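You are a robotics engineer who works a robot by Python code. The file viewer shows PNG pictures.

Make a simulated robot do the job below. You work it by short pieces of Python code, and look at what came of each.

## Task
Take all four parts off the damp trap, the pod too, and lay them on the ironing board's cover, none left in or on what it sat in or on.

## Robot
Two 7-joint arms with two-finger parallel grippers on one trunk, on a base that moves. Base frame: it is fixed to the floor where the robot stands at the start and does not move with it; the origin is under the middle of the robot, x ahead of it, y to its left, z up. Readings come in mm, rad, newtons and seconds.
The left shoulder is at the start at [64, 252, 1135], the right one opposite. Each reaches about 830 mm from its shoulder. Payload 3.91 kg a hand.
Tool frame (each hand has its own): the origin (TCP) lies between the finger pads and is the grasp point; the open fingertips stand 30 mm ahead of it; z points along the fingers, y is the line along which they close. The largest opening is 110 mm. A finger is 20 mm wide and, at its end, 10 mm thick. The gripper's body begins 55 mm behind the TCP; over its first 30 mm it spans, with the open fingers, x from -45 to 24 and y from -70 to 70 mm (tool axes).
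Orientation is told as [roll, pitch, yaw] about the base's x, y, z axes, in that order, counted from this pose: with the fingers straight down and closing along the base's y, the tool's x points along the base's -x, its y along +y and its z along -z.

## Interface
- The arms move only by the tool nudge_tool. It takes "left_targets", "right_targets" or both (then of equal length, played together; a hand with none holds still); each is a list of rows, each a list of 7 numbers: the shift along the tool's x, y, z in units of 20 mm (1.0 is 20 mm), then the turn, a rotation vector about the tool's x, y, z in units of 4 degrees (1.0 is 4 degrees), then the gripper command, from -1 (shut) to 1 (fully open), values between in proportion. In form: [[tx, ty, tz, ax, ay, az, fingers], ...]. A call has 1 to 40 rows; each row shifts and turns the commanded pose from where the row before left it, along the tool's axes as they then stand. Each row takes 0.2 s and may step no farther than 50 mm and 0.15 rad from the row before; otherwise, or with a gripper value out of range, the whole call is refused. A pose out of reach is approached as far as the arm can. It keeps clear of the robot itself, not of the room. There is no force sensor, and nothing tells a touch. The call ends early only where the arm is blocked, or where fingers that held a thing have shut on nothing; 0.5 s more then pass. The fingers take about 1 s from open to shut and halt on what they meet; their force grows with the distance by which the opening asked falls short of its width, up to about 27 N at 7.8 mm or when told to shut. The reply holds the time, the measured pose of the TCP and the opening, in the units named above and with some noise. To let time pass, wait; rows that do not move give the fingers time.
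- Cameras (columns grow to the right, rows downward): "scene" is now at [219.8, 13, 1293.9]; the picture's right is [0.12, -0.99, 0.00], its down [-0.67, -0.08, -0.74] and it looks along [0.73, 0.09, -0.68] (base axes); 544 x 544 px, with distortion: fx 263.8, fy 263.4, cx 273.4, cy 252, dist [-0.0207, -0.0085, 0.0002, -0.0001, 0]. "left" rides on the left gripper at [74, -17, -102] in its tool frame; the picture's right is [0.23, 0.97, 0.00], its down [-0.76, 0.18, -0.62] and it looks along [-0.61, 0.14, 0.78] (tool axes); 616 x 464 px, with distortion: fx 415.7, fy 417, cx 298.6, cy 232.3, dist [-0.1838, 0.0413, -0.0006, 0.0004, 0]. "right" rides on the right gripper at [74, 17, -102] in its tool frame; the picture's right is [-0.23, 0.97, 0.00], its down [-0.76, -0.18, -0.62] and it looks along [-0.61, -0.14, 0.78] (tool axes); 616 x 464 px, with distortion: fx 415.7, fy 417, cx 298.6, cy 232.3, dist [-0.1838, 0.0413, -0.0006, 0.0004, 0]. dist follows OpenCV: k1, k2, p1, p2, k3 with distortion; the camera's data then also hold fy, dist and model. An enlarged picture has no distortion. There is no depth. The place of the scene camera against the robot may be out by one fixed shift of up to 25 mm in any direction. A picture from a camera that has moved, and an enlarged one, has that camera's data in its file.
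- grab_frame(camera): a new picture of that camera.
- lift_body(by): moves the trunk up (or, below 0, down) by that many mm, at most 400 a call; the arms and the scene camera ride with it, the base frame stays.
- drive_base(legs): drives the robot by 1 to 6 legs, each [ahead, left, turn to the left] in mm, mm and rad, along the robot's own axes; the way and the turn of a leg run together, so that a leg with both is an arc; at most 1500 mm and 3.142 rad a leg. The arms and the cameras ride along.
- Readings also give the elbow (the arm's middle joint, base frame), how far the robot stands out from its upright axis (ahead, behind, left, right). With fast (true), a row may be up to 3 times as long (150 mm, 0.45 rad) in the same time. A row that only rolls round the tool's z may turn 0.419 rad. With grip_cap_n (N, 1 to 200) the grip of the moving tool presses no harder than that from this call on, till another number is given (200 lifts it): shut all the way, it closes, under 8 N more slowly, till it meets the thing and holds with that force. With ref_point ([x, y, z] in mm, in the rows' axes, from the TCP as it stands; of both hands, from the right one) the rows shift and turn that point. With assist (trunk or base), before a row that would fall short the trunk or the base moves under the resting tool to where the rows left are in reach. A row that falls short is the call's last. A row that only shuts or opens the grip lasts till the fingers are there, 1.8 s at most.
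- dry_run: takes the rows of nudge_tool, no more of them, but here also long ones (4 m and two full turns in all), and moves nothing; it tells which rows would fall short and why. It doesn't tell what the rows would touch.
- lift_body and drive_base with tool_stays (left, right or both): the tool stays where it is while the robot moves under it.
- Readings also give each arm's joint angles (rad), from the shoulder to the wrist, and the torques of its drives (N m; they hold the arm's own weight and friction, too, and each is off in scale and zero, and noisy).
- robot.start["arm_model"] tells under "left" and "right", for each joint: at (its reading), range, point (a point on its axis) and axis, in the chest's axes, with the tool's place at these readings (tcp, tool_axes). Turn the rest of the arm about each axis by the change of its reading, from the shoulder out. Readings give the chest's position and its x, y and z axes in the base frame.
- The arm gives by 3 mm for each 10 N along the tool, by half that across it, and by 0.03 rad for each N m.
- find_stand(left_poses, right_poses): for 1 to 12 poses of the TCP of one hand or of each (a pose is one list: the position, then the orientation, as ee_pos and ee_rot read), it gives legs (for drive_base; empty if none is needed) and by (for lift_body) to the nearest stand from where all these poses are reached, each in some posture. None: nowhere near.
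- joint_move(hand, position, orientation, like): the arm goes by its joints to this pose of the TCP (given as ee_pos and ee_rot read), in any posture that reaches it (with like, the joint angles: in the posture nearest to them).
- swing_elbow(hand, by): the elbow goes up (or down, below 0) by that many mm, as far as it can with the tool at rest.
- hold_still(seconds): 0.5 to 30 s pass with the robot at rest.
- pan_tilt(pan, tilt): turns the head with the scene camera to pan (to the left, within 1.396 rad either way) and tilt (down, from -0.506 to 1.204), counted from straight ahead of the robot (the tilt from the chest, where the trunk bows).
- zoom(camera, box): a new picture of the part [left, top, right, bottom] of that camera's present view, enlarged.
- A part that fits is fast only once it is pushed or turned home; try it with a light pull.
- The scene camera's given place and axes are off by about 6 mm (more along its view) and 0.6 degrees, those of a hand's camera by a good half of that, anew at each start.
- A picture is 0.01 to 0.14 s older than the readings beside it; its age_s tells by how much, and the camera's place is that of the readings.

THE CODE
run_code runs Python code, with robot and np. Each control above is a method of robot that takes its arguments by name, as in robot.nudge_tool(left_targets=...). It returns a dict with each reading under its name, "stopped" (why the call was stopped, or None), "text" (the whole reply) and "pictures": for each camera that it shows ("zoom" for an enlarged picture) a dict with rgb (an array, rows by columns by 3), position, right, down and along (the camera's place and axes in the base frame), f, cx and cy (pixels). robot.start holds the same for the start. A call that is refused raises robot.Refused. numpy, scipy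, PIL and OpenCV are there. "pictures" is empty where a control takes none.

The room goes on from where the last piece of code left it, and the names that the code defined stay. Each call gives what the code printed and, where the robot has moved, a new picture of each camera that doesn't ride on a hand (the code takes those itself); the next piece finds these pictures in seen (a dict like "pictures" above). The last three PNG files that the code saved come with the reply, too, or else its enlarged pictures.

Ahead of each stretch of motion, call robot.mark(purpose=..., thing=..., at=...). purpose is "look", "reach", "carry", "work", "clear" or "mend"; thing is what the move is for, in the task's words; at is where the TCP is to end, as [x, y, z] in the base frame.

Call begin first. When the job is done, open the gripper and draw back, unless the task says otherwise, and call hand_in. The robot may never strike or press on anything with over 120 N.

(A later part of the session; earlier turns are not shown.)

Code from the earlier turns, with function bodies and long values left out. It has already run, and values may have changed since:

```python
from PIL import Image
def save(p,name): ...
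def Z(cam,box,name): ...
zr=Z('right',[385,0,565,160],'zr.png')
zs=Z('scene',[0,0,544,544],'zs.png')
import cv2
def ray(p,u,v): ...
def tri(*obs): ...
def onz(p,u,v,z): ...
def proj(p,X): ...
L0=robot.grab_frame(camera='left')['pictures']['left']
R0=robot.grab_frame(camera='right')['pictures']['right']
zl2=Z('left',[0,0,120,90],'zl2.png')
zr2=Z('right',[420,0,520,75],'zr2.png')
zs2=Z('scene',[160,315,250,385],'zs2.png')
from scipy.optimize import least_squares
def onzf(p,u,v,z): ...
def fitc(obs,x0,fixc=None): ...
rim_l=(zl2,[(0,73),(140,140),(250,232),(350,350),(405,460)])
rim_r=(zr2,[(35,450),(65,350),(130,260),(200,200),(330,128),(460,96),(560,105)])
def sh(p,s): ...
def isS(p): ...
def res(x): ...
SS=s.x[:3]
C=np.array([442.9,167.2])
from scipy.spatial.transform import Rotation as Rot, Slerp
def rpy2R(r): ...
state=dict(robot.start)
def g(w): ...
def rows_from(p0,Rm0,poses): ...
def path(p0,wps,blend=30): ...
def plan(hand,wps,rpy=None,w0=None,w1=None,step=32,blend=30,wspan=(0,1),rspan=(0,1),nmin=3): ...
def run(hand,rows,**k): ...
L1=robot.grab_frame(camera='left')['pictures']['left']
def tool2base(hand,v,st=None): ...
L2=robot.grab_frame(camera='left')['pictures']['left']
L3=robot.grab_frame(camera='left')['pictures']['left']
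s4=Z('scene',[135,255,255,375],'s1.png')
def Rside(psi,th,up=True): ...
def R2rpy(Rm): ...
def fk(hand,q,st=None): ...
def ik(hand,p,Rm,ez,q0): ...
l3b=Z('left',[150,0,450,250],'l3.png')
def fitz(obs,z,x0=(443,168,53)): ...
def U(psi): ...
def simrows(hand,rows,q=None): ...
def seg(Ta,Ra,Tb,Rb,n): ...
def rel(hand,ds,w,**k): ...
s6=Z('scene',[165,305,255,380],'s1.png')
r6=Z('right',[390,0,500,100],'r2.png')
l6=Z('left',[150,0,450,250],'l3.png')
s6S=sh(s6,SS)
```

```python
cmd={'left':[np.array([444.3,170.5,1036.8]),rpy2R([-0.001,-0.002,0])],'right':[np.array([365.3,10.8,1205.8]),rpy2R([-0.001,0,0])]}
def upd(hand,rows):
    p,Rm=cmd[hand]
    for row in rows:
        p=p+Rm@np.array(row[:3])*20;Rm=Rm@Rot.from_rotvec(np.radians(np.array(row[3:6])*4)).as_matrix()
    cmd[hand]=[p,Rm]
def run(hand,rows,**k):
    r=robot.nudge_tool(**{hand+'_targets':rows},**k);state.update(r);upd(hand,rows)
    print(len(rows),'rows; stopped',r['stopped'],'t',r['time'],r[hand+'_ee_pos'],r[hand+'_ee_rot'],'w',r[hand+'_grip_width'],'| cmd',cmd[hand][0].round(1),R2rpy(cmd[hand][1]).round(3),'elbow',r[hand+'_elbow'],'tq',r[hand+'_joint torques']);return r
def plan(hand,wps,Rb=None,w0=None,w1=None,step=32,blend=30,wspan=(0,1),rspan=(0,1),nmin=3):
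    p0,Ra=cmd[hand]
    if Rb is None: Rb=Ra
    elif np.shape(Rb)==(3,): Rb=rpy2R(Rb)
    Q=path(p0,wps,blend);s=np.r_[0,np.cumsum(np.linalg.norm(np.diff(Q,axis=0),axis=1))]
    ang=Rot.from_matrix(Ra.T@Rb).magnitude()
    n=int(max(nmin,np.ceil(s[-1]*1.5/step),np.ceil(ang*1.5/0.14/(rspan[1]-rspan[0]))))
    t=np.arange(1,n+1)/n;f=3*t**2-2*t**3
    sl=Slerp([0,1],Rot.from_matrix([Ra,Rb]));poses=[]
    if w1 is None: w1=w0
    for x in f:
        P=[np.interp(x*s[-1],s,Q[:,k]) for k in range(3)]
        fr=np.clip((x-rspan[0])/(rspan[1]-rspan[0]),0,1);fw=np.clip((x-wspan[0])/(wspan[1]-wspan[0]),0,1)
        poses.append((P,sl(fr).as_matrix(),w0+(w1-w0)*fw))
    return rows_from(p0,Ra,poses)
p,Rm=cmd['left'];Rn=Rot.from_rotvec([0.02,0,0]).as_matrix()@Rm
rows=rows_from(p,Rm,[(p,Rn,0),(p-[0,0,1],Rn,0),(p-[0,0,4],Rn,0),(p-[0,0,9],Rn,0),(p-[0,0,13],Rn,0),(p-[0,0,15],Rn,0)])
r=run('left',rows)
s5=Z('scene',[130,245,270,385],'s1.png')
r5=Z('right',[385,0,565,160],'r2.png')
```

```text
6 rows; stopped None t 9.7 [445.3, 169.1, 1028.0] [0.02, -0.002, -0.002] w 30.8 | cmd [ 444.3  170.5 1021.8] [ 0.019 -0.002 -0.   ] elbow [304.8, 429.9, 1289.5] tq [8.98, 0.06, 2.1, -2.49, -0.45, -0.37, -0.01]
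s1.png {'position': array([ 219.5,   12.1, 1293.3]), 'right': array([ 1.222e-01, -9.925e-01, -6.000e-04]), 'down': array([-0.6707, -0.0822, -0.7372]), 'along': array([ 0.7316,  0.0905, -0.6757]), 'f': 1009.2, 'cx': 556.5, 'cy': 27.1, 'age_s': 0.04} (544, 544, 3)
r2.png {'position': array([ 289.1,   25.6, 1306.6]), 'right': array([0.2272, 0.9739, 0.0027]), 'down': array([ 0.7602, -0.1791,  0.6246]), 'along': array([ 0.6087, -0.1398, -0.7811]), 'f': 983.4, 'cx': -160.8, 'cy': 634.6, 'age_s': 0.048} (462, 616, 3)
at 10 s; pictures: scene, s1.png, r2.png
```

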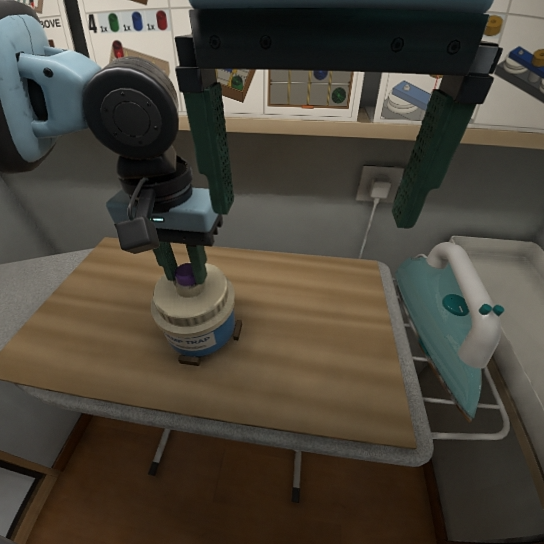

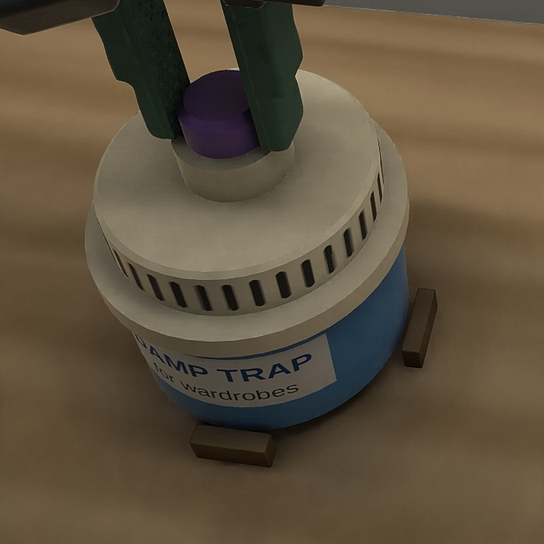

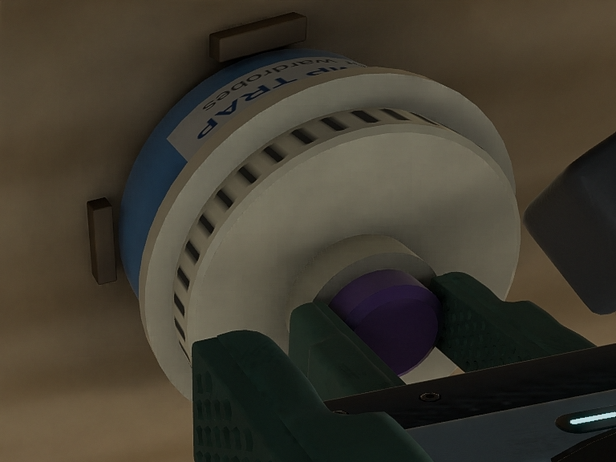

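```python
s6=Z('scene',[165,305,255,380],'s1.png')
r6=Z('right',[390,0,500,100],'r2.png')
l7=Z('left',[150,0,450,250],'l3.png')
for nm,p in (('before',l3b),('after',l6),('now',l7)):
    im=p['rgb'].astype(float);sat=(im[...,0]-im[...,2])/(im[...,0]+1)
    row=sat[165:175].mean(0);d=np.diff(row);print(nm,'rim',np.argmin(d[30:80])+30,np.argmax(d[520:570])+520)
    pur=(im[345:355,:,2]-im[345:355,:,1]).mean(0)>8;print('pod',np.where(pur)[0][[0,-1]])
```

```text
s1.png {'position': array([ 219.5,   12.1, 1293.3]), 'right': array([ 1.222e-01, -9.925e-01, -6.000e-04]), 'down': array([-0.6707, -0.0822, -0.7372]), 'along': array([ 0.7316,  0.0905, -0.6757]), 'f': 1576.3, 'cx': 653.9, 'cy': -273.3, 'age_s': 0.04} (544, 544, 3)
r2.png {'position': array([ 289.1,   25.6, 1306.6]), 'right': array([0.2272, 0.9739, 0.0027]), 'down': array([ 0.7602, -0.1791,  0.6246]), 'along': array([ 0.6087, -0.1398, -0.7811]), 'f': 1564.1, 'cx': -291.6, 'cy': 972.0, 'age_s': 0.048} (462, 616, 3)
l3.png {'position': array([ 370.9,  148.1, 1131.3]), 'right': array([-0.2279,  0.9735,  0.0193]), 'down': array([0.7607, 0.1655, 0.6277]), 'along': array([ 0.6079,  0.1577, -0.7782]), 'f': 709.0, 'cx': 305.4, 'cy': 431.0, 'age_s': 0.027} (462, 616, 3)
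before rim 53 545
pod [226 361]
after rim 47 541
pod [227 362]
now rim 52 546
pod [225 362]
at 10 s; pictures: s1.png, r2.png, l3.png
```

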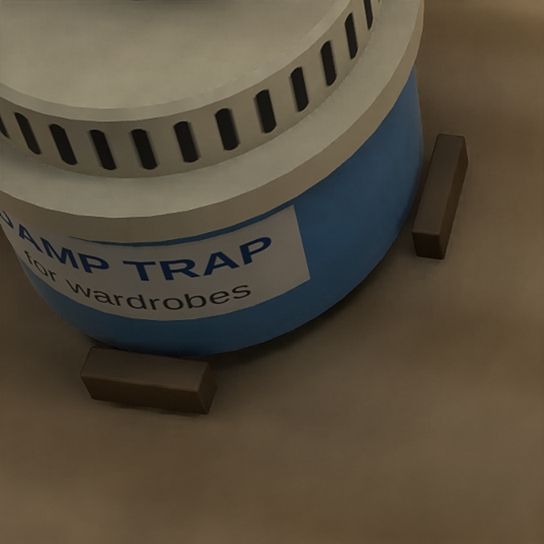

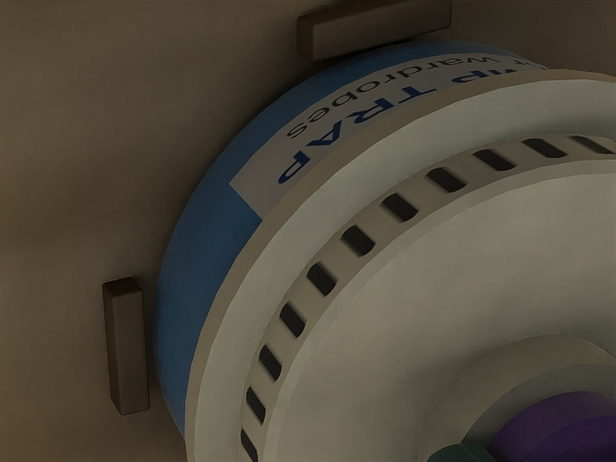

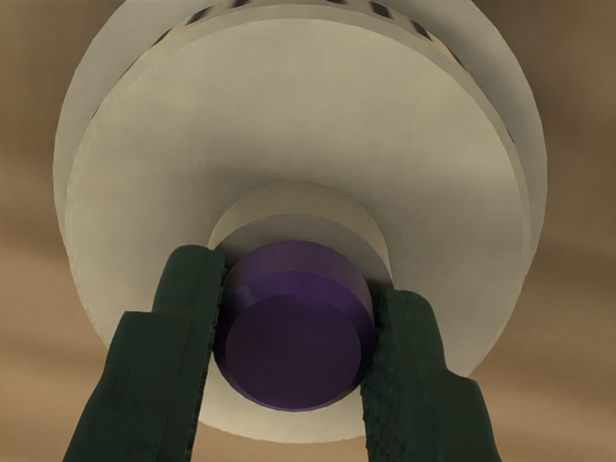

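```python
s6S=sh(s6,SS)
print('cleatR inner top: scene',onz(s6S,412,231,880),onz(s6S,438,134,880),' right',onz(r6,141,289,880),onz(r6,149,409,880))
print('cleatN inner top: scene',onz(s6S,93,347,880),onz(s6S,208,362,880),' right',onz(r6,313,60,880),onz(r6,451,27,880))
for z in (877.5,880):
    print(z,[onz(s6S,u,v,z)[:2].tolist() for u,v in [(90,336),(140,352),(200,356),(260,342),(330,306),(385,256),(412,215)]])
    print(z,[onz(r6,u,v,z)[:2].tolist() for u,v in [(161,390),(155,335),(161,272),(186,204),(232,142),(300,88),(370,53),(440,41)]])
q=sh(zs2,SS)
print('orig cleat', onz(q,445,188,880),onz(q,471,90,880))
for z in (867,870): print(z,[onz(q,u,v,z)[:2].tolist() for u,v in [(270,324),(350,295),(420,240),(445,205)]])
```

```text
cleatR inner top: scene [426.  108.1 880. ] [457.2 107.8 880. ]  right [426.7 109.8 880. ] [458.5 110.1 880. ]
cleatN inner top: scene [383.4 182.8 880. ] [383.2 151.7 880. ]  right [383.5 152.8 880. ] [383.9 184.4 880. ]
877.5 [[387.3, 185.8], [384.7, 171.2], [385.6, 155.2], [391.2, 140.8], [403.2, 125.3], [419.1, 114.2], [432.2, 109.8]]
877.5 [[455.0, 114.0], [440.0, 113.2], [424.4, 115.5], [409.4, 122.5], [397.7, 134.2], [389.4, 150.5], [385.7, 166.8], [386.9, 183.0]]
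880 [[386.2, 184.7], [383.6, 170.2], [384.5, 154.3], [390.0, 140.0], [402.0, 124.6], [417.8, 113.6], [430.8, 109.2]]
880 [[454.0, 113.5], [439.2, 112.7], [423.6, 115.0], [408.7, 122.0], [397.1, 133.5], [388.9, 149.8], [385.1, 166.0], [386.3, 182.1]]
orig cleat [425.8 107.8 880. ] [457.3 107.6 880. ]
867 [[388.2, 148.0], [398.6, 129.0], [416.5, 114.1], [427.7, 109.6]]
870 [[386.9, 147.0], [397.2, 128.2], [415.0, 113.4], [426.1, 108.9]]
at 10 s; pictures: none, as the robot has not moved
```

```python
q=sh(zs2,SS)
for z in (886,890,894):
    A=onz(q,351,250,z);B=onz(zr2,52,234,z);print(z,A,B,np.linalg.norm(A[:2]-C),np.linalg.norm(B[:2]-C), 'left corner',onz(zl2,410,201,z),np.linalg.norm(onz(zl2,410,201,z)[:2]-C))
print('cleatN orig',onz(q,239,318,880),onz(zr2,176,87,880),'now',onz(s6S,208,362,880),onz(r6,313,60,880))
for dz in (4,6,8,10): print(dz,onz(s6S,310,279,890+dz)-onz(q,351,250,890),onz(r6,228,183,890+dz)-onz(zr2,52,234,890))
def crop(p,box,k,name):
    im=Image.fromarray(p['rgb']).crop(box);im=im.resize((im.width*k,im.height*k),Image.BICUBIC)
    return np.clip(np.array(im)*2.0,0,255).astype(np.uint8)
Image.fromarray(np.hstack([crop(zr,(70,180,150,300),5,''),crop(r5,(70,180,150,300),5,'')])).save('cmp.png')
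Image.fromarray(np.vstack([crop(zr,(190,0,350,80),5,''),crop(r5,(190,0,350,80),5,'')])).save('cmp2.png')
Image.fromarray(np.vstack([crop(zs2,(80,170,520,380),2,''),crop(s6,(48,214,488,424),2,'')])).save('cmp3.png')
```

```text
886 [401.9 126.9 886. ] [403.1 126.8 886. ] 57.48991215856917 56.71155085165628 left corner [402.  207.3 886. ] 57.27844271626106
890 [399.9 125.7 890. ] [402.1 125.8 890. ] 59.75993641228209 58.12572580192006 left corner [400.7 209.2 890. ] 59.538558934525774
894 [398.  124.6 894. ] [401.  124.8 894. ] 61.89321449076625 59.610150142404414 left corner [399.5 211.1 894. ] 61.73143445603705
cleatN orig [383.1 152.3 880. ] [384.3 151.7 880. ] now [383.2 151.7 880. ] [383.5 152.8 880. ]
4 [1.8 2.1 4. ] [0.3 3.  4. ]
6 [0.8 1.5 6. ] [-0.3  2.5  6. ]
8 [-0.2  1.   8. ] [-0.8  2.   8. ]
10 [-1.2  0.4 10. ] [-1.4  1.5 10. ]
at 10 s; pictures: cmp.png, cmp2.png, cmp3.png
```

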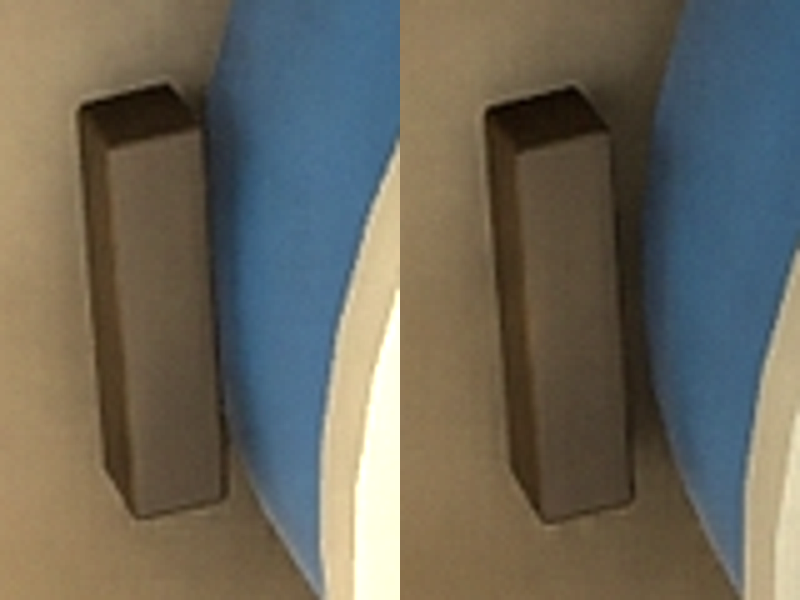

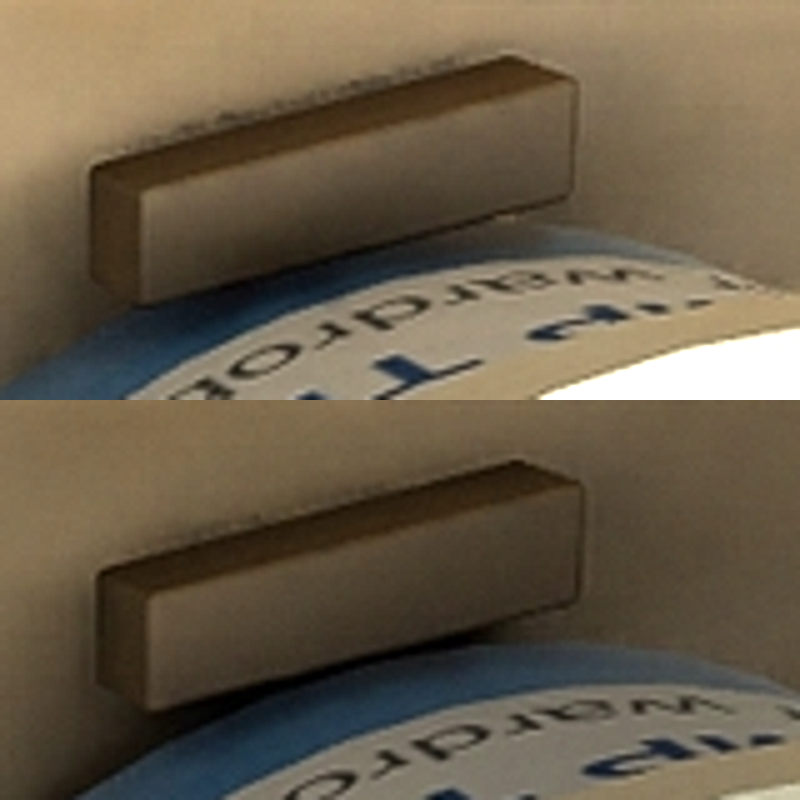

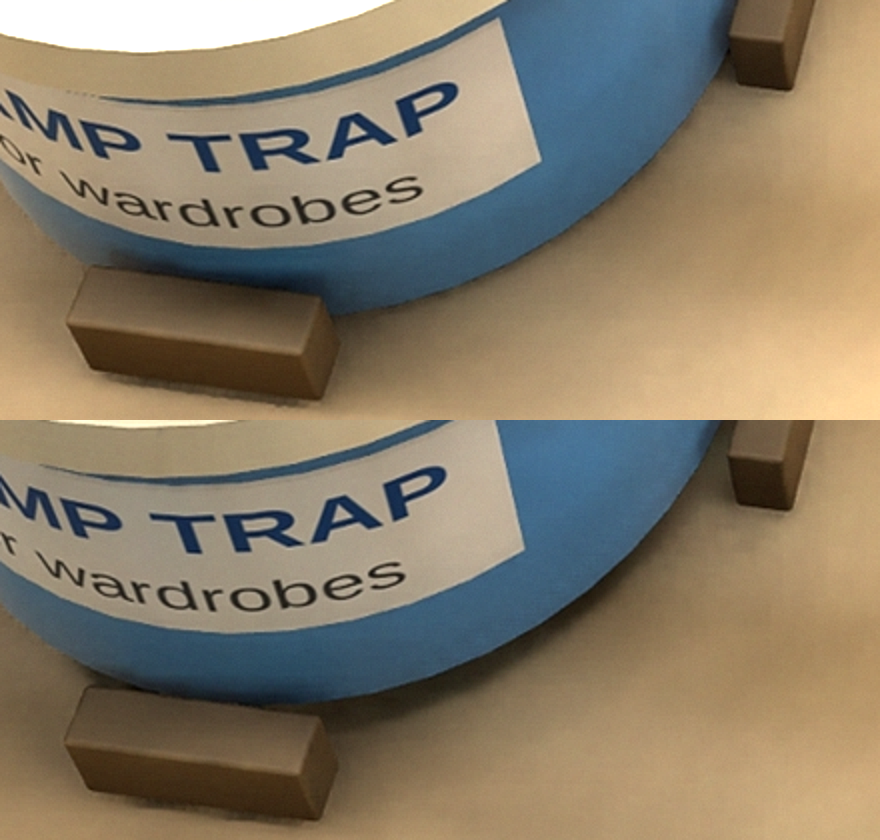

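```python
p,Rm=cmd['left'];Rn=rpy2R([0,-0.002,0]);Rh=rpy2R([0.01,-0.002,0])
rows=rows_from(p,Rm,[(p+[0,0,4],Rm,0),([444.1,170,1029.5],Rh,0),([443.9,169.3,1030.5],Rn,0)])
r=run('left',rows)
s7=Z('scene',[165,305,255,380],'s1.png')
r7=Z('right',[390,0,500,100],'r2.png')
def track(pa,pb,u,v,h=22,s=30):
    A=cv2.cvtColor(pa['rgb'],cv2.COLOR_RGB2GRAY);B=cv2.cvtColor(pb['rgb'],cv2.COLOR_RGB2GRAY)
    m=cv2.matchTemplate(pb['rgb'][max(0,v-h-s):v+h+s,max(0,u-h-s):u+h+s],pa['rgb'][v-h:v+h,u-h:u+h],cv2.TM_CCOEFF_NORMED)
    j,i=np.unravel_index(m.argmax(),m.shape);return max(0,u-h-s)+i+h,max(0,v-h-s)+j+h
ls=track(s6,s7,310,279);cs=track(s6,s7,208,385);lr=track(r6,r7,228,183);cr=track(r6,r7,310,35)
print(ls,cs,lr,cr)
s7S=sh(s7,SS)
oS=onz(s7S,cs[0],cs[1]-23,880)-onz(q,239,318,880);oR=onz(r7,cr[0]+3,cr[1]+25,880)-onz(zr2,176,87,880)
for dz in (6,8,10): print(dz,onz(s7S,*ls,890+dz)-onz(q,351,250,890)-oS,onz(r7,*lr,890+dz)-onz(zr2,52,234,890)-oR)
```

```text
3 rows; stopped None t 10.6 [445.1, 168.3, 1031.4] [0.002, 0.001, -0.001] w 30.8 | cmd [ 443.9  169.3 1030.5] [ 0.    -0.002 -0.   ] elbow [298.1, 434.1, 1284.7] tq [12.34, 0.88, 5.59, -5.01, 0.01, 0.13, -0.03]
s1.png {'position': array([ 220.4,   13.1, 1293. ]), 'right': array([ 0.1224, -0.9925,  0.    ]), 'down': array([-0.6712, -0.0828, -0.7367]), 'along': array([ 0.7311,  0.0902, -0.6762]), 'f': 1576.3, 'cx': 653.9, 'cy': -273.3, 'age_s': 0.039} (544, 544, 3)
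r2.png {'position': array([ 292.2,   26.5, 1307.3]), 'right': array([0.2271, 0.9738, 0.0011]), 'down': array([ 0.7604, -0.1781,  0.6245]), 'along': array([ 0.6083, -0.141 , -0.781 ]), 'f': 1564.1, 'cx': -291.6, 'cy': 972.0, 'age_s': 0.046} (462, 616, 3)
(np.int64(315), np.int64(274)) (np.int64(210), np.int64(386)) (np.int64(223), np.int64(186)) (np.int64(307), np.int64(33))
6 [2.4 1.9 6. ] [1.6 1.  6. ]
8 [1.4 1.3 8. ] [1.  0.6 8. ]
10 [ 0.4  0.7 10. ] [ 0.5  0.1 10. ]
at 11 s; pictures: scene, s1.png, r2.png
```

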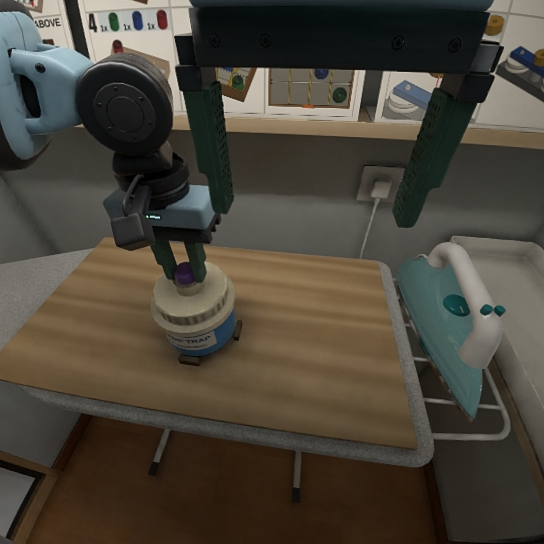

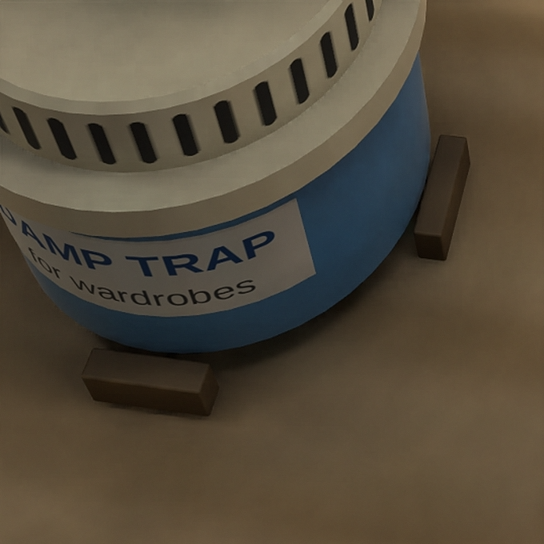

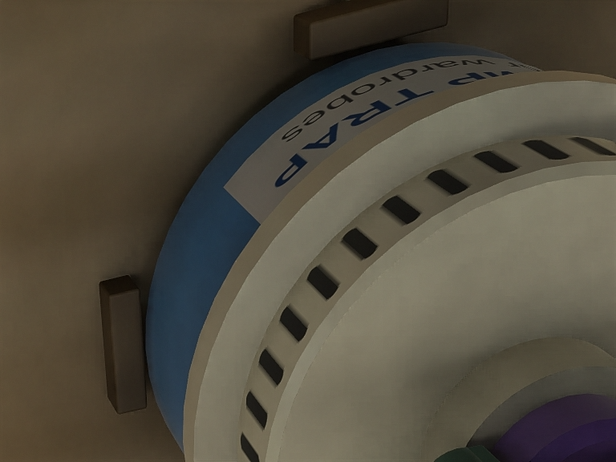

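```python
p,Rm=cmd['left'];p1=p+[-0.6,-0.5,0]
rows=rows_from(p,Rm,[(p1,Rm,0)]+[(p1-[0,0,d],Rm,0) for d in (1,2.5,4.5,7,9)])
r=run('left',rows)
s5=Z('scene',[130,245,270,385],'s1.png')
r5=Z('right',[385,0,565,160],'r2.png')
```

```text
6 rows; stopped None t 12.1 [443.6, 168.8, 1022.7] [0.0, 0.001, -0.001] w 30.8 | cmd [ 443.3  168.8 1021.5] [ 0.    -0.002 -0.   ] elbow [304.4, 436.2, 1278.3] tq [12.84, 1.72, 5.3, -4.21, -0.06, 0.12, 0.0]
s1.png {'position': array([ 220. ,   13.1, 1294.1]), 'right': array([ 1.224e-01, -9.925e-01,  1.000e-04]), 'down': array([-0.6712, -0.0828, -0.7366]), 'along': array([ 0.7311,  0.0901, -0.6763]), 'f': 1009.2, 'cx': 556.5, 'cy': 27.1, 'age_s': 0.036} (544, 544, 3)
r2.png {'position': array([ 292.4,   26.6, 1307. ]), 'right': array([2.273e-01, 9.738e-01, 9.000e-04]), 'down': array([ 0.7606, -0.1781,  0.6243]), 'along': array([ 0.6081, -0.1412, -0.7812]), 'f': 983.4, 'cx': -160.8, 'cy': 634.6, 'age_s': 0.043} (462, 616, 3)
at 12 s; pictures: scene, s1.png, r2.png
```

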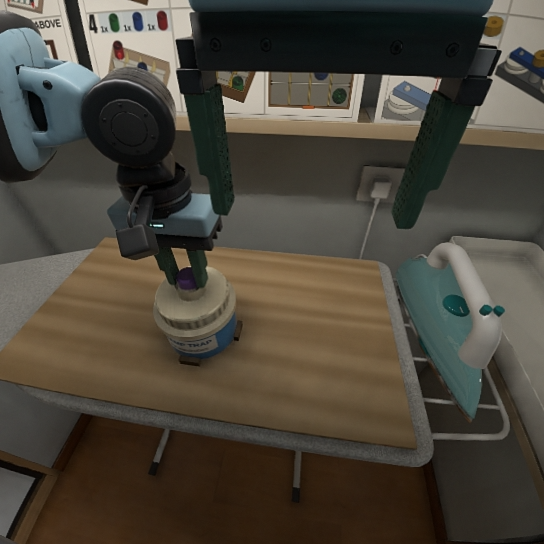

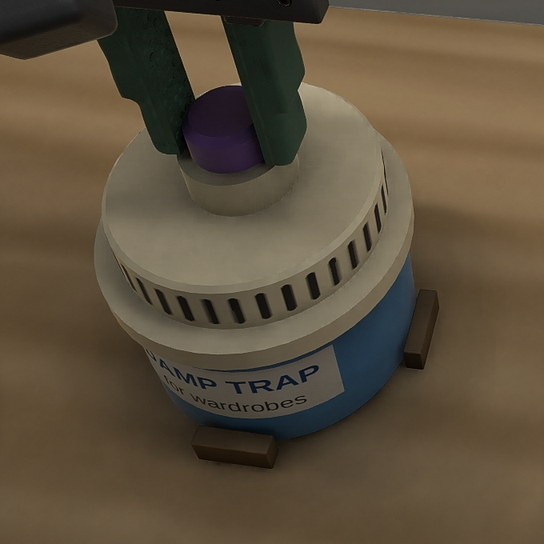

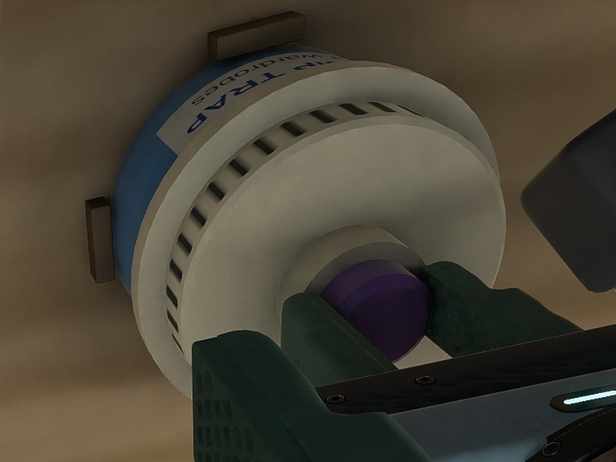

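```python
def run2(lrows,rrows,**k):
    r=robot.nudge_tool(left_targets=lrows,right_targets=rrows,**k);state.update(r);upd('left',lrows);upd('right',rrows)
    print(len(lrows),'rows; stopped',r['stopped'],'t',r['time'])
    for hand in ('left','right'): print(' ',hand,r[hand+'_ee_pos'],r[hand+'_ee_rot'],'w',r[hand+'_grip_width'],'| cmd',cmd[hand][0].round(1),R2rpy(cmd[hand][1]).round(3),'elbow',r[hand+'_elbow'],'q',r[hand+'_joint angles'],'tq',r[hand+'_joint torques'])
    return r
PSI=110;u=U(PSI)
robot.mark(purpose='reach',thing='damp trap (to hold it down)',at=[458,126,962])
Ti=np.array([452,28,1070]);Ri=Rside(PSI+18,42)
rr=plan('right',[Ti],Ri,110,110,step=40)
lr=plan('left',[cmd['left'][0]+[0,1.3,0]],None,0,0,nmin=len(rr))
r=run2(lr,rr)
```

```text
14 rows; stopped None t 15.2
  left [443.1, 170.2, 1021.5] [0.0, -0.001, -0.001] w 30.8 | cmd [ 443.3  170.1 1021.5] [ 0.    -0.002  0.   ] elbow [303.3, 435.9, 1277.7] q [-0.504, 2.475, 1.089, 2.009, 1.958, -1.311, 1.178] tq [12.47, 1.16, 5.4, -4.3, 0.09, 0.03, -0.04]
  right [452.0, 27.6, 1069.3] [-0.001, 0.84, -0.906] w 110.1 | cmd [ 452.   28. 1070.] [-0.     0.838 -0.908] elbow [386.1, -343.1, 1133.6] q [2.014, 0.365, -1.346, 1.51, -0.867, 1.381, -1.089] tq [21.78, -1.01, 9.17, 1.71, 0.69, -0.25, 0.05]
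at 15 s; pictures: scene
```

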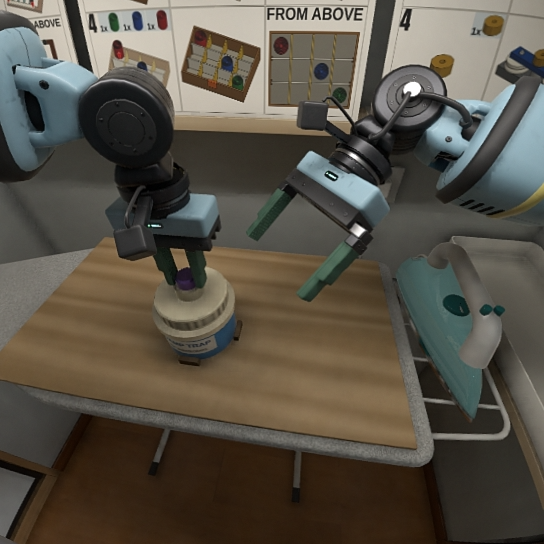

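```python
r=robot.swing_elbow(hand='right',by=100);state.update(r);print(r['stopped'],r['right_elbow'],r['right_joint angles'],r['right_ee_pos'],r['right_ee_rot'],r['left_ee_pos'],r['left_grip_width'])
RH=Rside(PSI,15);T=np.array([443,167.3,974])-u*85
rr=plan('right',[T],RH,110,110,step=30)
Q=simrows('right',rr);print(Q[-1].round(2),fk('right',Q[-1])[0][[3,4,5]].round(0).tolist())
if fk('right',Q[-1])[0][3,2]>1065:
    r=run('right',rr)
    R1=robot.grab_frame(camera='right')['pictures']['right'];save(R1,'r.png')
    r8=Z('right',[100,0,500,300],'r2.png')
```

```text
None [368.8, -339.1, 1235.0] [2.381, 0.351, -1.874, 1.51, -0.4, 1.159, -1.403] [451.8, 27.9, 1069.3] [0.0, 0.84, -0.903] [442.9, 170.5, 1021.8] 30.8
[ 1.92  0.37 -1.73  1.49 -0.25  0.76 -1.61] [[383.0, -344.0, 1093.0], [450.0, -270.0, 1069.0], [535.0, -84.0, 1024.0]]
7 rows; stopped None t 18.3 [473.2, 87.8, 972.5] [0.017, 1.31, -1.198] w 110.1 | cmd [472.1  87.4 974. ] [-0.     1.309 -1.222] elbow [384.2, -344.3, 1091.3] tq [21.63, -0.97, 9.22, 1.88, 0.57, 0.07, -0.01]
r2.png {'position': array([ 516. ,   17.6, 1072.1]), 'right': array([ 0.9347,  0.283 , -0.2151]), 'down': array([ 0.1127, -0.8098, -0.5758]), 'along': array([-0.3372,  0.514 , -0.7888]), 'f': 573.3, 'cx': 305.9, 'cy': 360.0, 'age_s': 0.049} (462, 616, 3)
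at 18 s; pictures: scene, r.png, r2.png
```

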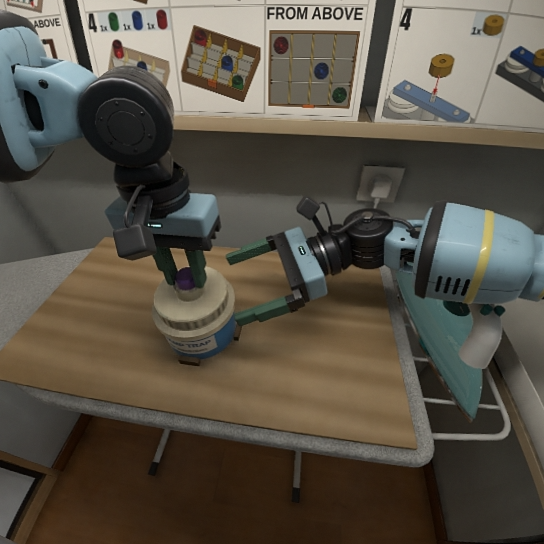

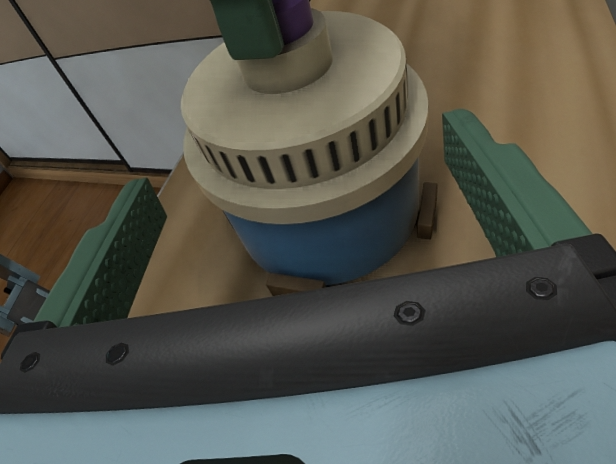

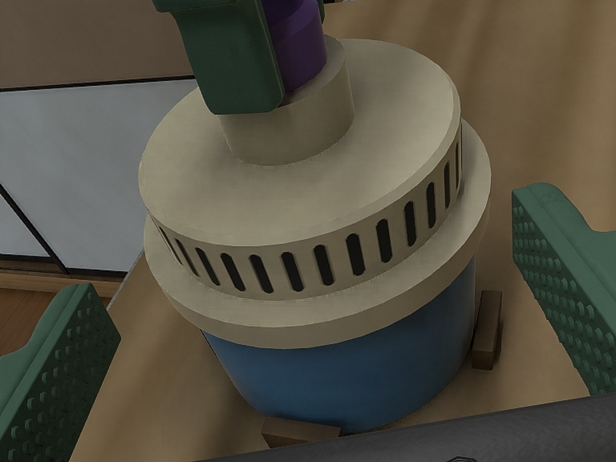

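```python
def fitr(obs,rad,x0):
    def res(x): return [np.hypot(*(onzf(p,u_,v_,x[2])[:2]-x[:2]))-rad for p,pts in obs for u_,v_ in pts]
    s=least_squares(res,x0);return s.x.round(1),np.abs(s.fun).mean().round(2)
rim8=(r8,[(144,235),(160,280),(200,312),(270,327),(350,317),(420,280),(470,230),(491,175),(480,138)])
lid8=(r8,[(139,180),(160,225),(200,248),(260,253),(340,236),(410,195),(450,150),(461,112)])
for rad in (61.5,62.2): print('rim',rad,fitr([rim8],rad,[443,167,944]))
for rad in (52.7,53.3): print('lid',rad,fitr([lid8],rad,[443,167,968]))
print(fitc([rim8,rim_l,rim_r],[443,167,944,62]))
# tool pose implied by the camera data
camR={'right':np.array([[-0.23,0.97,0],[-0.76,-0.18,-0.62],[-0.61,-0.14,0.78]]).T}
Cb=np.stack([R0['right'],R0['down'],R0['along']],1);Rc=rpy2R([-0.001,0,0]).T@Cb
def tool_from_cam(p):
    Rt=np.stack([p['right'],p['down'],p['along']],1)@Rc.T;return np.array(p['position'])-Rt@np.array([74,17,-102]),Rt
pt,Rt=tool_from_cam(r8);print(pt,R2rpy(Rt))
tips=pt+np.array([[10,-55,30],[-10,-55,30],[10,55,30],[-10,55,30]])@Rt.T
print(proj(r8,tips).round(0))
for (uu,vv),ys in (((91,283),-55),((121,338),-55),((513,191),55),((513,256),55)):
    o,d=ray(r8,uu,vv);o=Rt.T@(o-pt);d=Rt.T@d;print((o+d*(30-o[2])/d[2]).round(1),(o+d*(ys-o[1])/d[1]).round(1))
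for X in (fitr([rim8],62.2,[443,167,944])[0],fitr([lid8],53.3,[443,167,968])[0]): print('in tool',(Rt.T@(X-pt)).round(1))
```

```text
rim 61.5 (array([441.5, 170.9, 946.7]), np.float64(0.49))
rim 62.2 (array([440.7, 172.7, 945.3]), np.float64(0.5))
lid 52.7 (array([440.6, 170.8, 968. ]), np.float64(0.41))
lid 53.3 (array([439.8, 172.6, 966.8]), np.float64(0.42))
(array([441. , 168.7, 947.2,  61.6]), np.float64(1.39))
[472.76132837  86.38585933 974.26892468] [ 0.01445532  1.31042576 -1.20194578]
[[ 96. 282.]
 [127. 341.]
 [521. 191.]
 [521. 263.]]
[  9.9 -56.4  30. ] [ 11.2 -55.   27.4]
[ -8.7 -56.3  30. ] [ -7.2 -55.   27.6]
[10.4 53.1 30. ] [ 7. 55. 37.]
[-7.3 53.  30. ] [-12.   55.   37.5]
in tool [-4.3 -0.2 96.4]
in tool [16.5 -1.  91.1]
at 18 s; pictures: none, as the robot has not moved
```

```python
yt=RH[:,1]
T2=np.array([443,167.3,963.5])-u*40+yt*0.7
robot.mark(purpose='reach',thing='lid (to hold it down)',at=T2.round(1).tolist())
r=run('right',plan('right',[T2],RH,110,110,step=14))
r9=Z('right',[100,0,500,300],'r2.png')
s9=Z('scene',[140,245,280,385],'s1.png')
L9=robot.grab_frame(camera='left')['pictures']['left'];save(L9,'l.png')
```

```text
5 rows; stopped None t 19.6 [457.4, 129.2, 963.9] [0.013, 1.309, -1.202] w 110.1 | cmd [457.3 130.  963.5] [-0.     1.309 -1.222] elbow [388.5, -315.7, 1082.9] tq [22.25, -1.64, 9.69, 2.17, 0.59, -0.02, 0.15]
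r2.png {'position': array([ 500.7,   60.5, 1061.6]), 'right': array([ 0.9345,  0.2823, -0.2166]), 'down': array([ 0.1116, -0.8106, -0.5748]), 'along': array([-0.3379,  0.513 , -0.789 ]), 'f': 573.3, 'cx': 305.9, 'cy': 360.0, 'age_s': 0.047} (462, 616, 3)
s1.png {'position': array([ 220.4,   13.2, 1293. ]), 'right': array([ 1.223e-01, -9.925e-01,  1.000e-04]), 'down': array([-0.6712, -0.0828, -0.7366]), 'along': array([ 0.7311,  0.0901, -0.6763]), 'f': 1011.4, 'cx': 518.1, 'cy': 26.8, 'age_s': 0.039} (544, 544, 3)
at 20 s; pictures: scene, r2.png, s1.png, l.png
```

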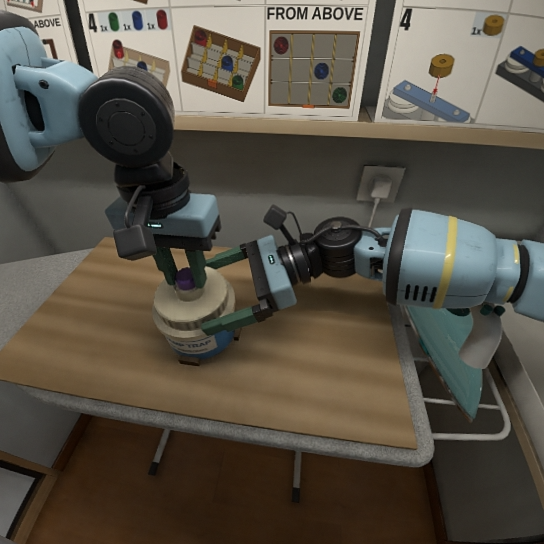

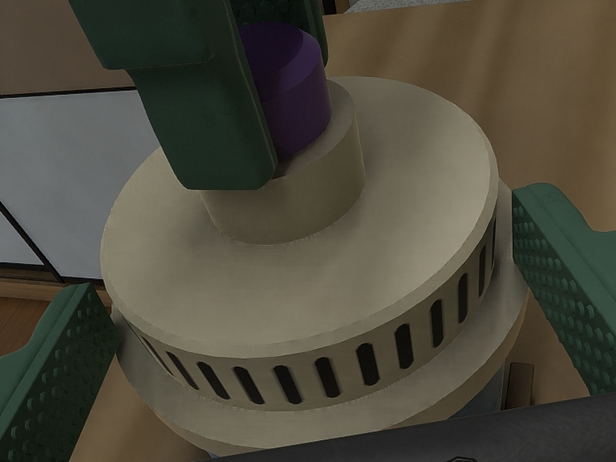

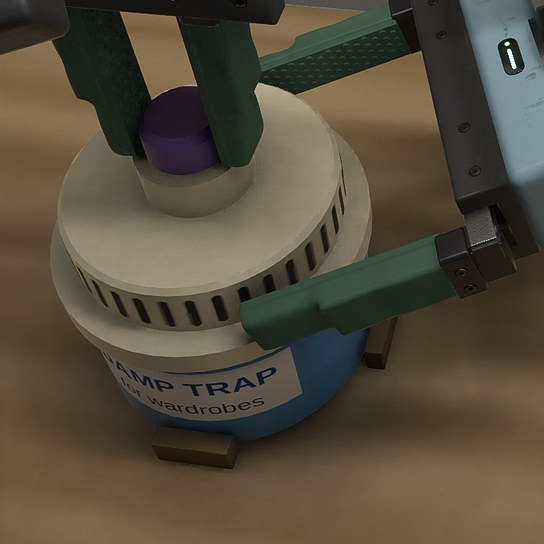

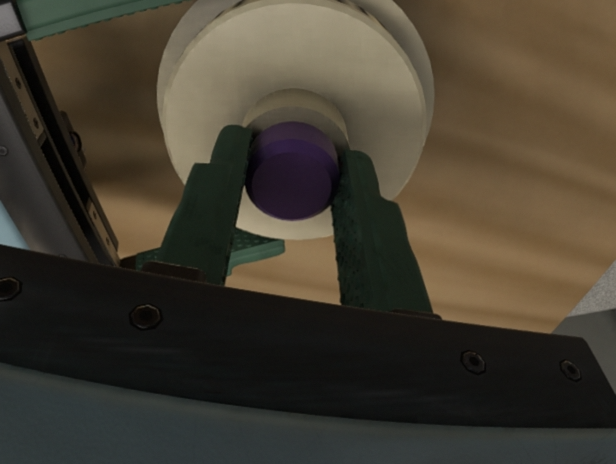

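```python
r=run('right',[[0,0,0,0,0,0,-1]],grip_cap_n=200)
robot.mark(purpose='work',thing='pod',at=[443.3,170.1,1034])
r=run('left',plan('left',[cmd['left'][0]+[0,0,12]],None,0,0,nmin=5),grip_cap_n=200)
print(r['right_ee_pos'],r['right_grip_width'],r['right_joint torques'])
r9=Z('right',[100,0,500,300],'r2.png')
s9=Z('scene',[140,245,280,385],'s1.png')
```

```text
1 rows; stopped None t 20.5 [458.6, 129.1, 963.6] [0.016, 1.309, -1.209] w 99.9 | cmd [457.3 130.  963.5] [-0.     1.309 -1.222] elbow [388.5, -315.7, 1082.9] tq [21.67, -1.57, 8.6, 2.67, 0.56, 0.51, 0.04]
5 rows; stopped None t 21.8 [443.9, 170.8, 1034.7] [-0.004, 0.001, -0.001] w 30.7 | cmd [ 443.3  170.1 1033.5] [ 0.    -0.002  0.   ] elbow [295.8, 437.5, 1285.7] tq [12.02, 2.07, 4.98, -4.54, -0.06, 0.11, 0.02]
[458.1, 129.2, 962.5] 99.9 [22.32, -1.89, 10.07, 3.57, 0.8, 0.53, 0.13]
r2.png {'position': array([ 502.6,   60.4, 1061.8]), 'right': array([ 0.9367,  0.276 , -0.2151]), 'down': array([ 0.1071, -0.8113, -0.5747]), 'along': array([-0.3331,  0.5154, -0.7896]), 'f': 573.3, 'cx': 305.9, 'cy': 360.0, 'age_s': 0.026} (462, 616, 3)
s1.png {'position': array([ 220.5,   13.1, 1292.9]), 'right': array([ 1.223e-01, -9.925e-01,  1.000e-04]), 'down': array([-0.6712, -0.0828, -0.7366]), 'along': array([ 0.7311,  0.0901, -0.6763]), 'f': 1011.4, 'cx': 518.1, 'cy': 26.8, 'age_s': 0.052} (544, 544, 3)
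at 22 s; pictures: scene, r2.png, s1.png
```

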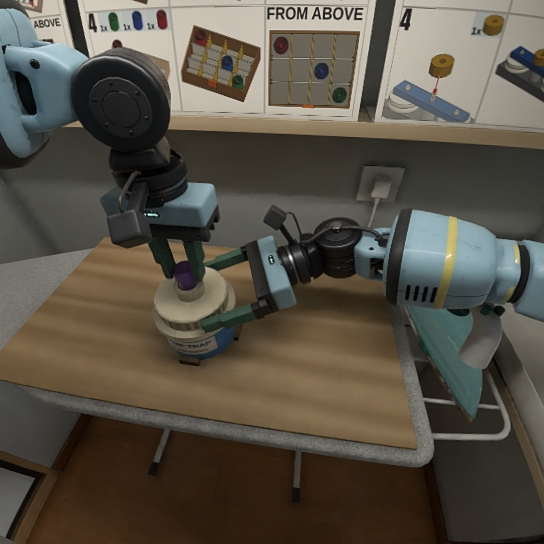

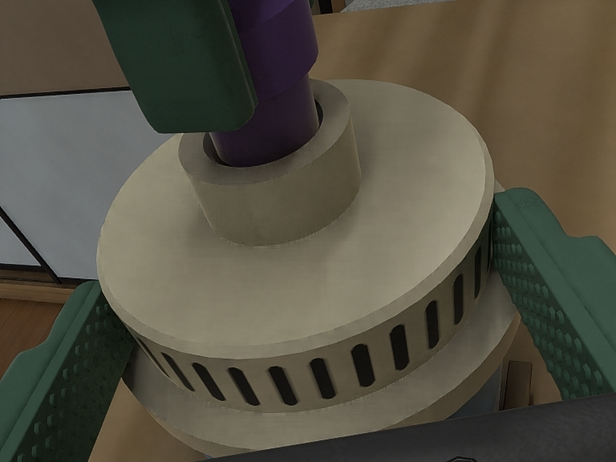

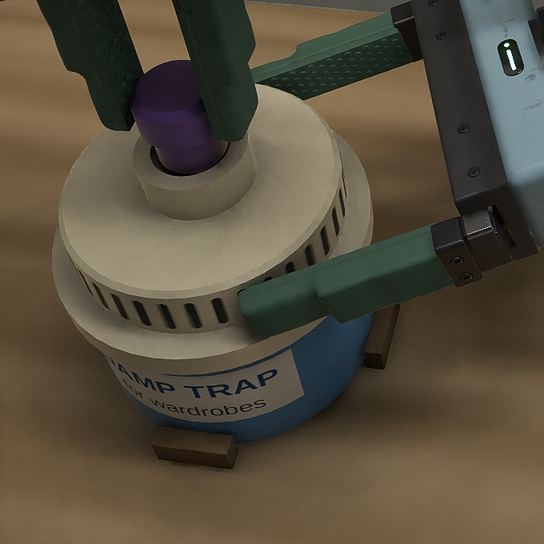

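```python
robot.mark(purpose='carry',thing='pod',at=[365,290,917])
r=run('left',plan('left',[cmd['left'][0]+[0,0,26]],None,0,0,nmin=3))
r10=Z('right',[130,0,430,200],'r2.png')
s10=Z('scene',[140,225,230,315],'s1.png')
```

```text
3 rows; stopped None t 22.8 [443.6, 170.0, 1061.1] [-0.002, -0.001, -0.001] w 30.7 | cmd [ 443.3  170.1 1059.5] [ 0.    -0.002  0.   ] elbow [292.2, 437.1, 1295.0] tq [11.78, 2.07, 4.47, -4.56, 0.0, 0.06, -0.04]
r2.png {'position': array([ 502.3,   60.4, 1062. ]), 'right': array([ 0.937 ,  0.2763, -0.2136]), 'down': array([ 0.1081, -0.8112, -0.5748]), 'along': array([-0.3321,  0.5156, -0.7899]), 'f': 780.5, 'cx': 348.6, 'cy': 500.3, 'age_s': 0.041} (462, 616, 3)
s1.png {'position': array([ 220.5,   13. , 1292.9]), 'right': array([ 0.1223, -0.9925,  0.    ]), 'down': array([-0.6712, -0.0827, -0.7366]), 'along': array([ 0.7311,  0.0901, -0.6763]), 'f': 1578.1, 'cx': 803.7, 'cy': 163.3, 'age_s': 0.034} (544, 544, 3)
at 23 s; pictures: scene, r2.png, s1.png
```

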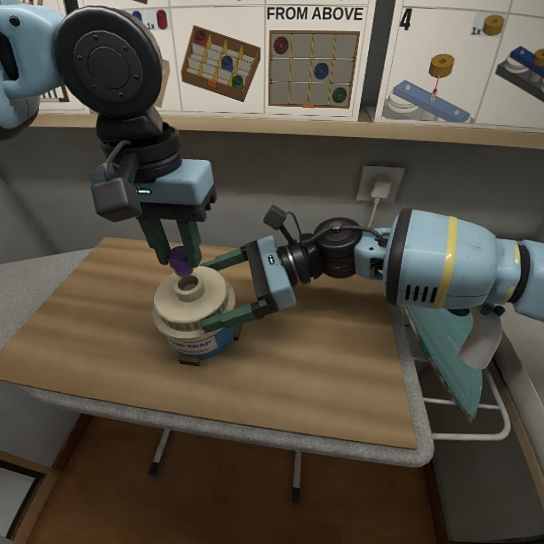

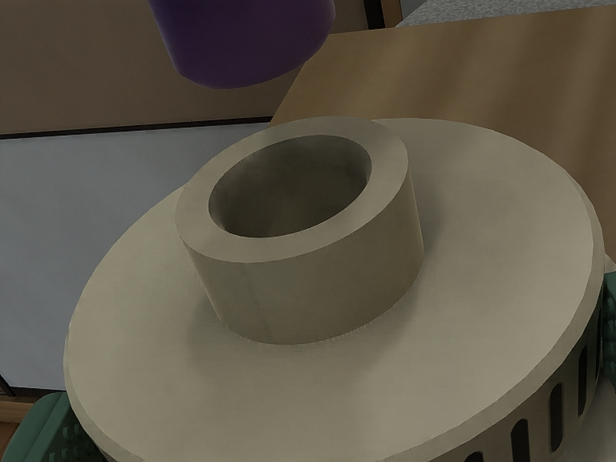

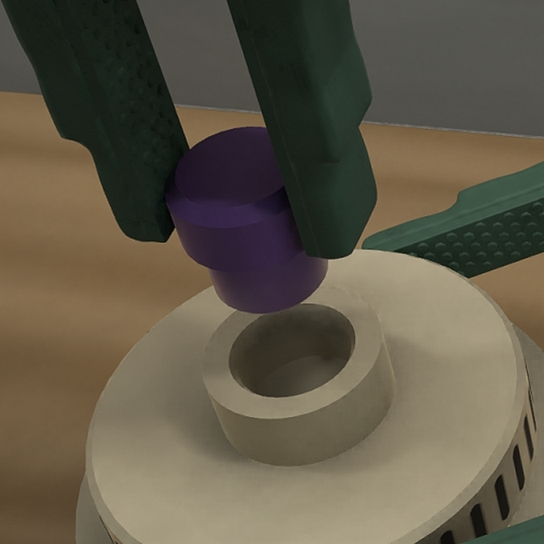

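```python
s10S=sh(s10,SS)
print('pod bottom',fitc([(r10,[(182,75),(230,89),(280,77),(320,50)]),(s10S,[(220,298),(265,313),(305,298),(325,275)])],[443,167,1008,13]))
print('holder top',fitc([(r10,[(176,222),(200,253),(260,264),(340,240),(395,195),(408,155),(380,123),(320,118),(240,142)]),(s10S,[(203,368),(225,408),(280,420),(345,398),(384,340),(370,303)])],[443,167,988,21]))
# cover height: cleat feet, from cameras well apart
print('cleat feet',tri((sh(zs2,SS),127,357),(zl2,312,8)), tri((sh(s4,SS),208,490),(zl2,312,8)))
print('near-left corner',tri((r10,331,34),(sh(zs,SS),10,360)))
print('far-left',tri((L1,527,307),(L0,329,283),(L3,531,311)))
print('cleatR foot',tri((sh(zs2,SS),476,214),(r8,268,446)),'top',tri((sh(zs2,SS),472,191),(r8,262,433)))
```

```text
pod bottom (array([ 443.7,  167.5, 1013.6,   12.6]), np.float64(1.05))
holder top (array([442. , 168. , 990.3,  21.3]), np.float64(1.62))
cleat feet (array([375.4, 183. , 865.9]), [0.0, 0.0]) (array([375.5, 183.3, 866.7]), [0.3, 0.3])
near-left corner (array([314.1, 505. , 862.6]), [2.0, 2.0])
far-left (array([654.5, 498. , 867.6]), [0.5, 0.8, 0.3])
cleatR foot (array([425.8, 102.6, 869.4]), [2.8, 2.8]) top (array([426.5, 102.8, 880.7]), [2.7, 2.7])
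at 23 s; pictures: none, as the robot has not moved
```

```python
robot.mark(purpose='carry',thing='pod',at=[360,295,916])
rows=plan('left',[[360,295,1050],[360,295,916]],[0,0,0],0,0,step=36,blend=75)
print(robot.dry_run(left_targets=rows)['text'])
r=run('left',rows)
s11=Z('scene',[50,320,130,400],'s1.png')
l11=Z('left',[180,60,420,240],'l.png')
```

```text
every row is in reach
11 rows; stopped None t 25.4 [359.9, 294.8, 917.4] [-0.002, -0.001, -0.003] w 30.7 | cmd [360. 295. 916.] [ 0.  0. -0.] elbow [206.2, 547.1, 1199.8] tq [8.13, 4.26, 4.11, 0.02, -0.14, 0.18, 0.03]
s1.png {'position': array([ 220.1,   13.1, 1293.8]), 'right': array([ 0.1224, -0.9925,  0.    ]), 'down': array([-0.6712, -0.0828, -0.7366]), 'along': array([ 0.7311,  0.0901, -0.6763]), 'f': 1663.7, 'cx': 1456.1, 'cy': -427.7, 'age_s': 0.029} (544, 544, 3)
l.png {'position': array([ 284.8,  277.3, 1018.1]), 'right': array([-0.2261,  0.974 , -0.0025]), 'down': array([0.7602, 0.1781, 0.6247]), 'along': array([ 0.609 ,  0.1394, -0.7808]), 'f': 1016.2, 'cx': 304.5, 'cy': 441.8, 'age_s': 0.05} (462, 616, 3)
at 25 s; pictures: scene, s1.png, l.png
```

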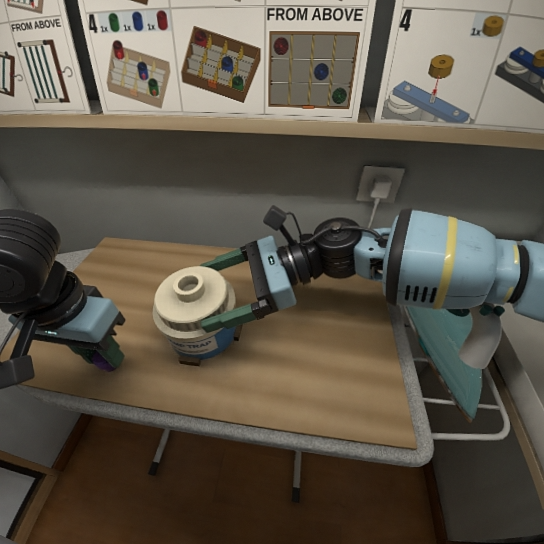

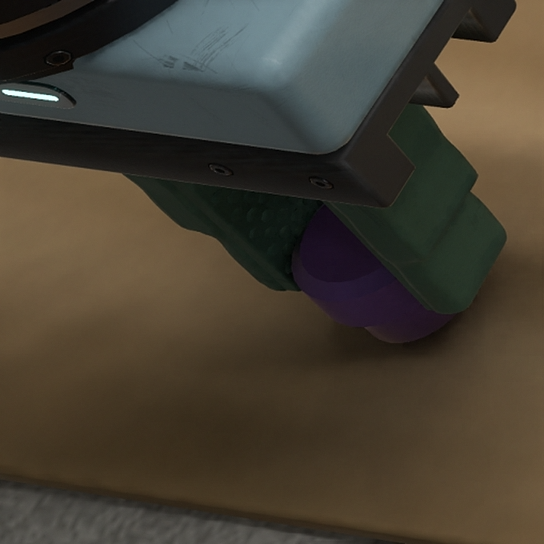

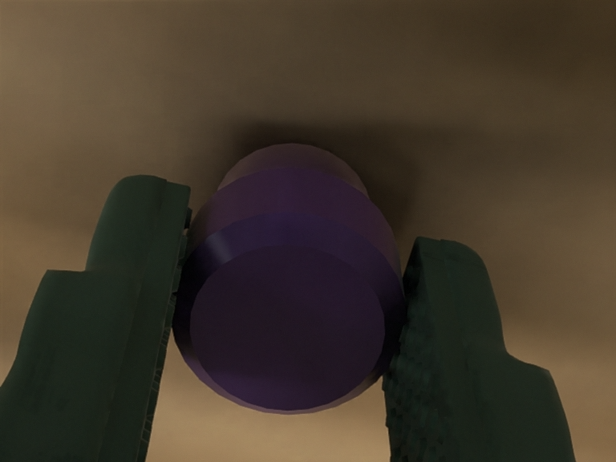

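```python
def Jz(hand,q,k=-1):
    q=np.array(q,float);z0=fk(hand,q)[0][k,2];return np.array([(fk(hand,q+1e-4*np.eye(7)[i])[0][k,2]-z0)/1e-4 for i in range(7)])/1000
for q_,t_ in ((robot.start['left_joint angles'],robot.start['left_joint torques']),([-0.428, 2.482, 1.122, 1.963, 2.054, -1.382, 1.138],[11.78, 2.07, 4.47, -4.56, 0.0, 0.06, -0.04]),(state['left_joint angles'],state['left_joint torques'])):
    print(Jz('left',q_).round(3)[:4],Jz('left',q_,3).round(3)[:4],t_[:4])
```

```text
[ 0.305  0.14   0.268 -0.163] [0.038 0.29  0.025 0.   ] [6.37, 11.36, 4.31, -5.18]
[ 0.379 -0.052  0.284 -0.146] [0.227 0.114 0.026 0.   ] [11.78, 2.07, 4.47, -4.56]
[ 0.295  0.022  0.255 -0.008] [0.143 0.154 0.029 0.   ] [8.13, 4.26, 4.11, 0.02]
at 25 s; pictures: none, as the robot has not moved
```

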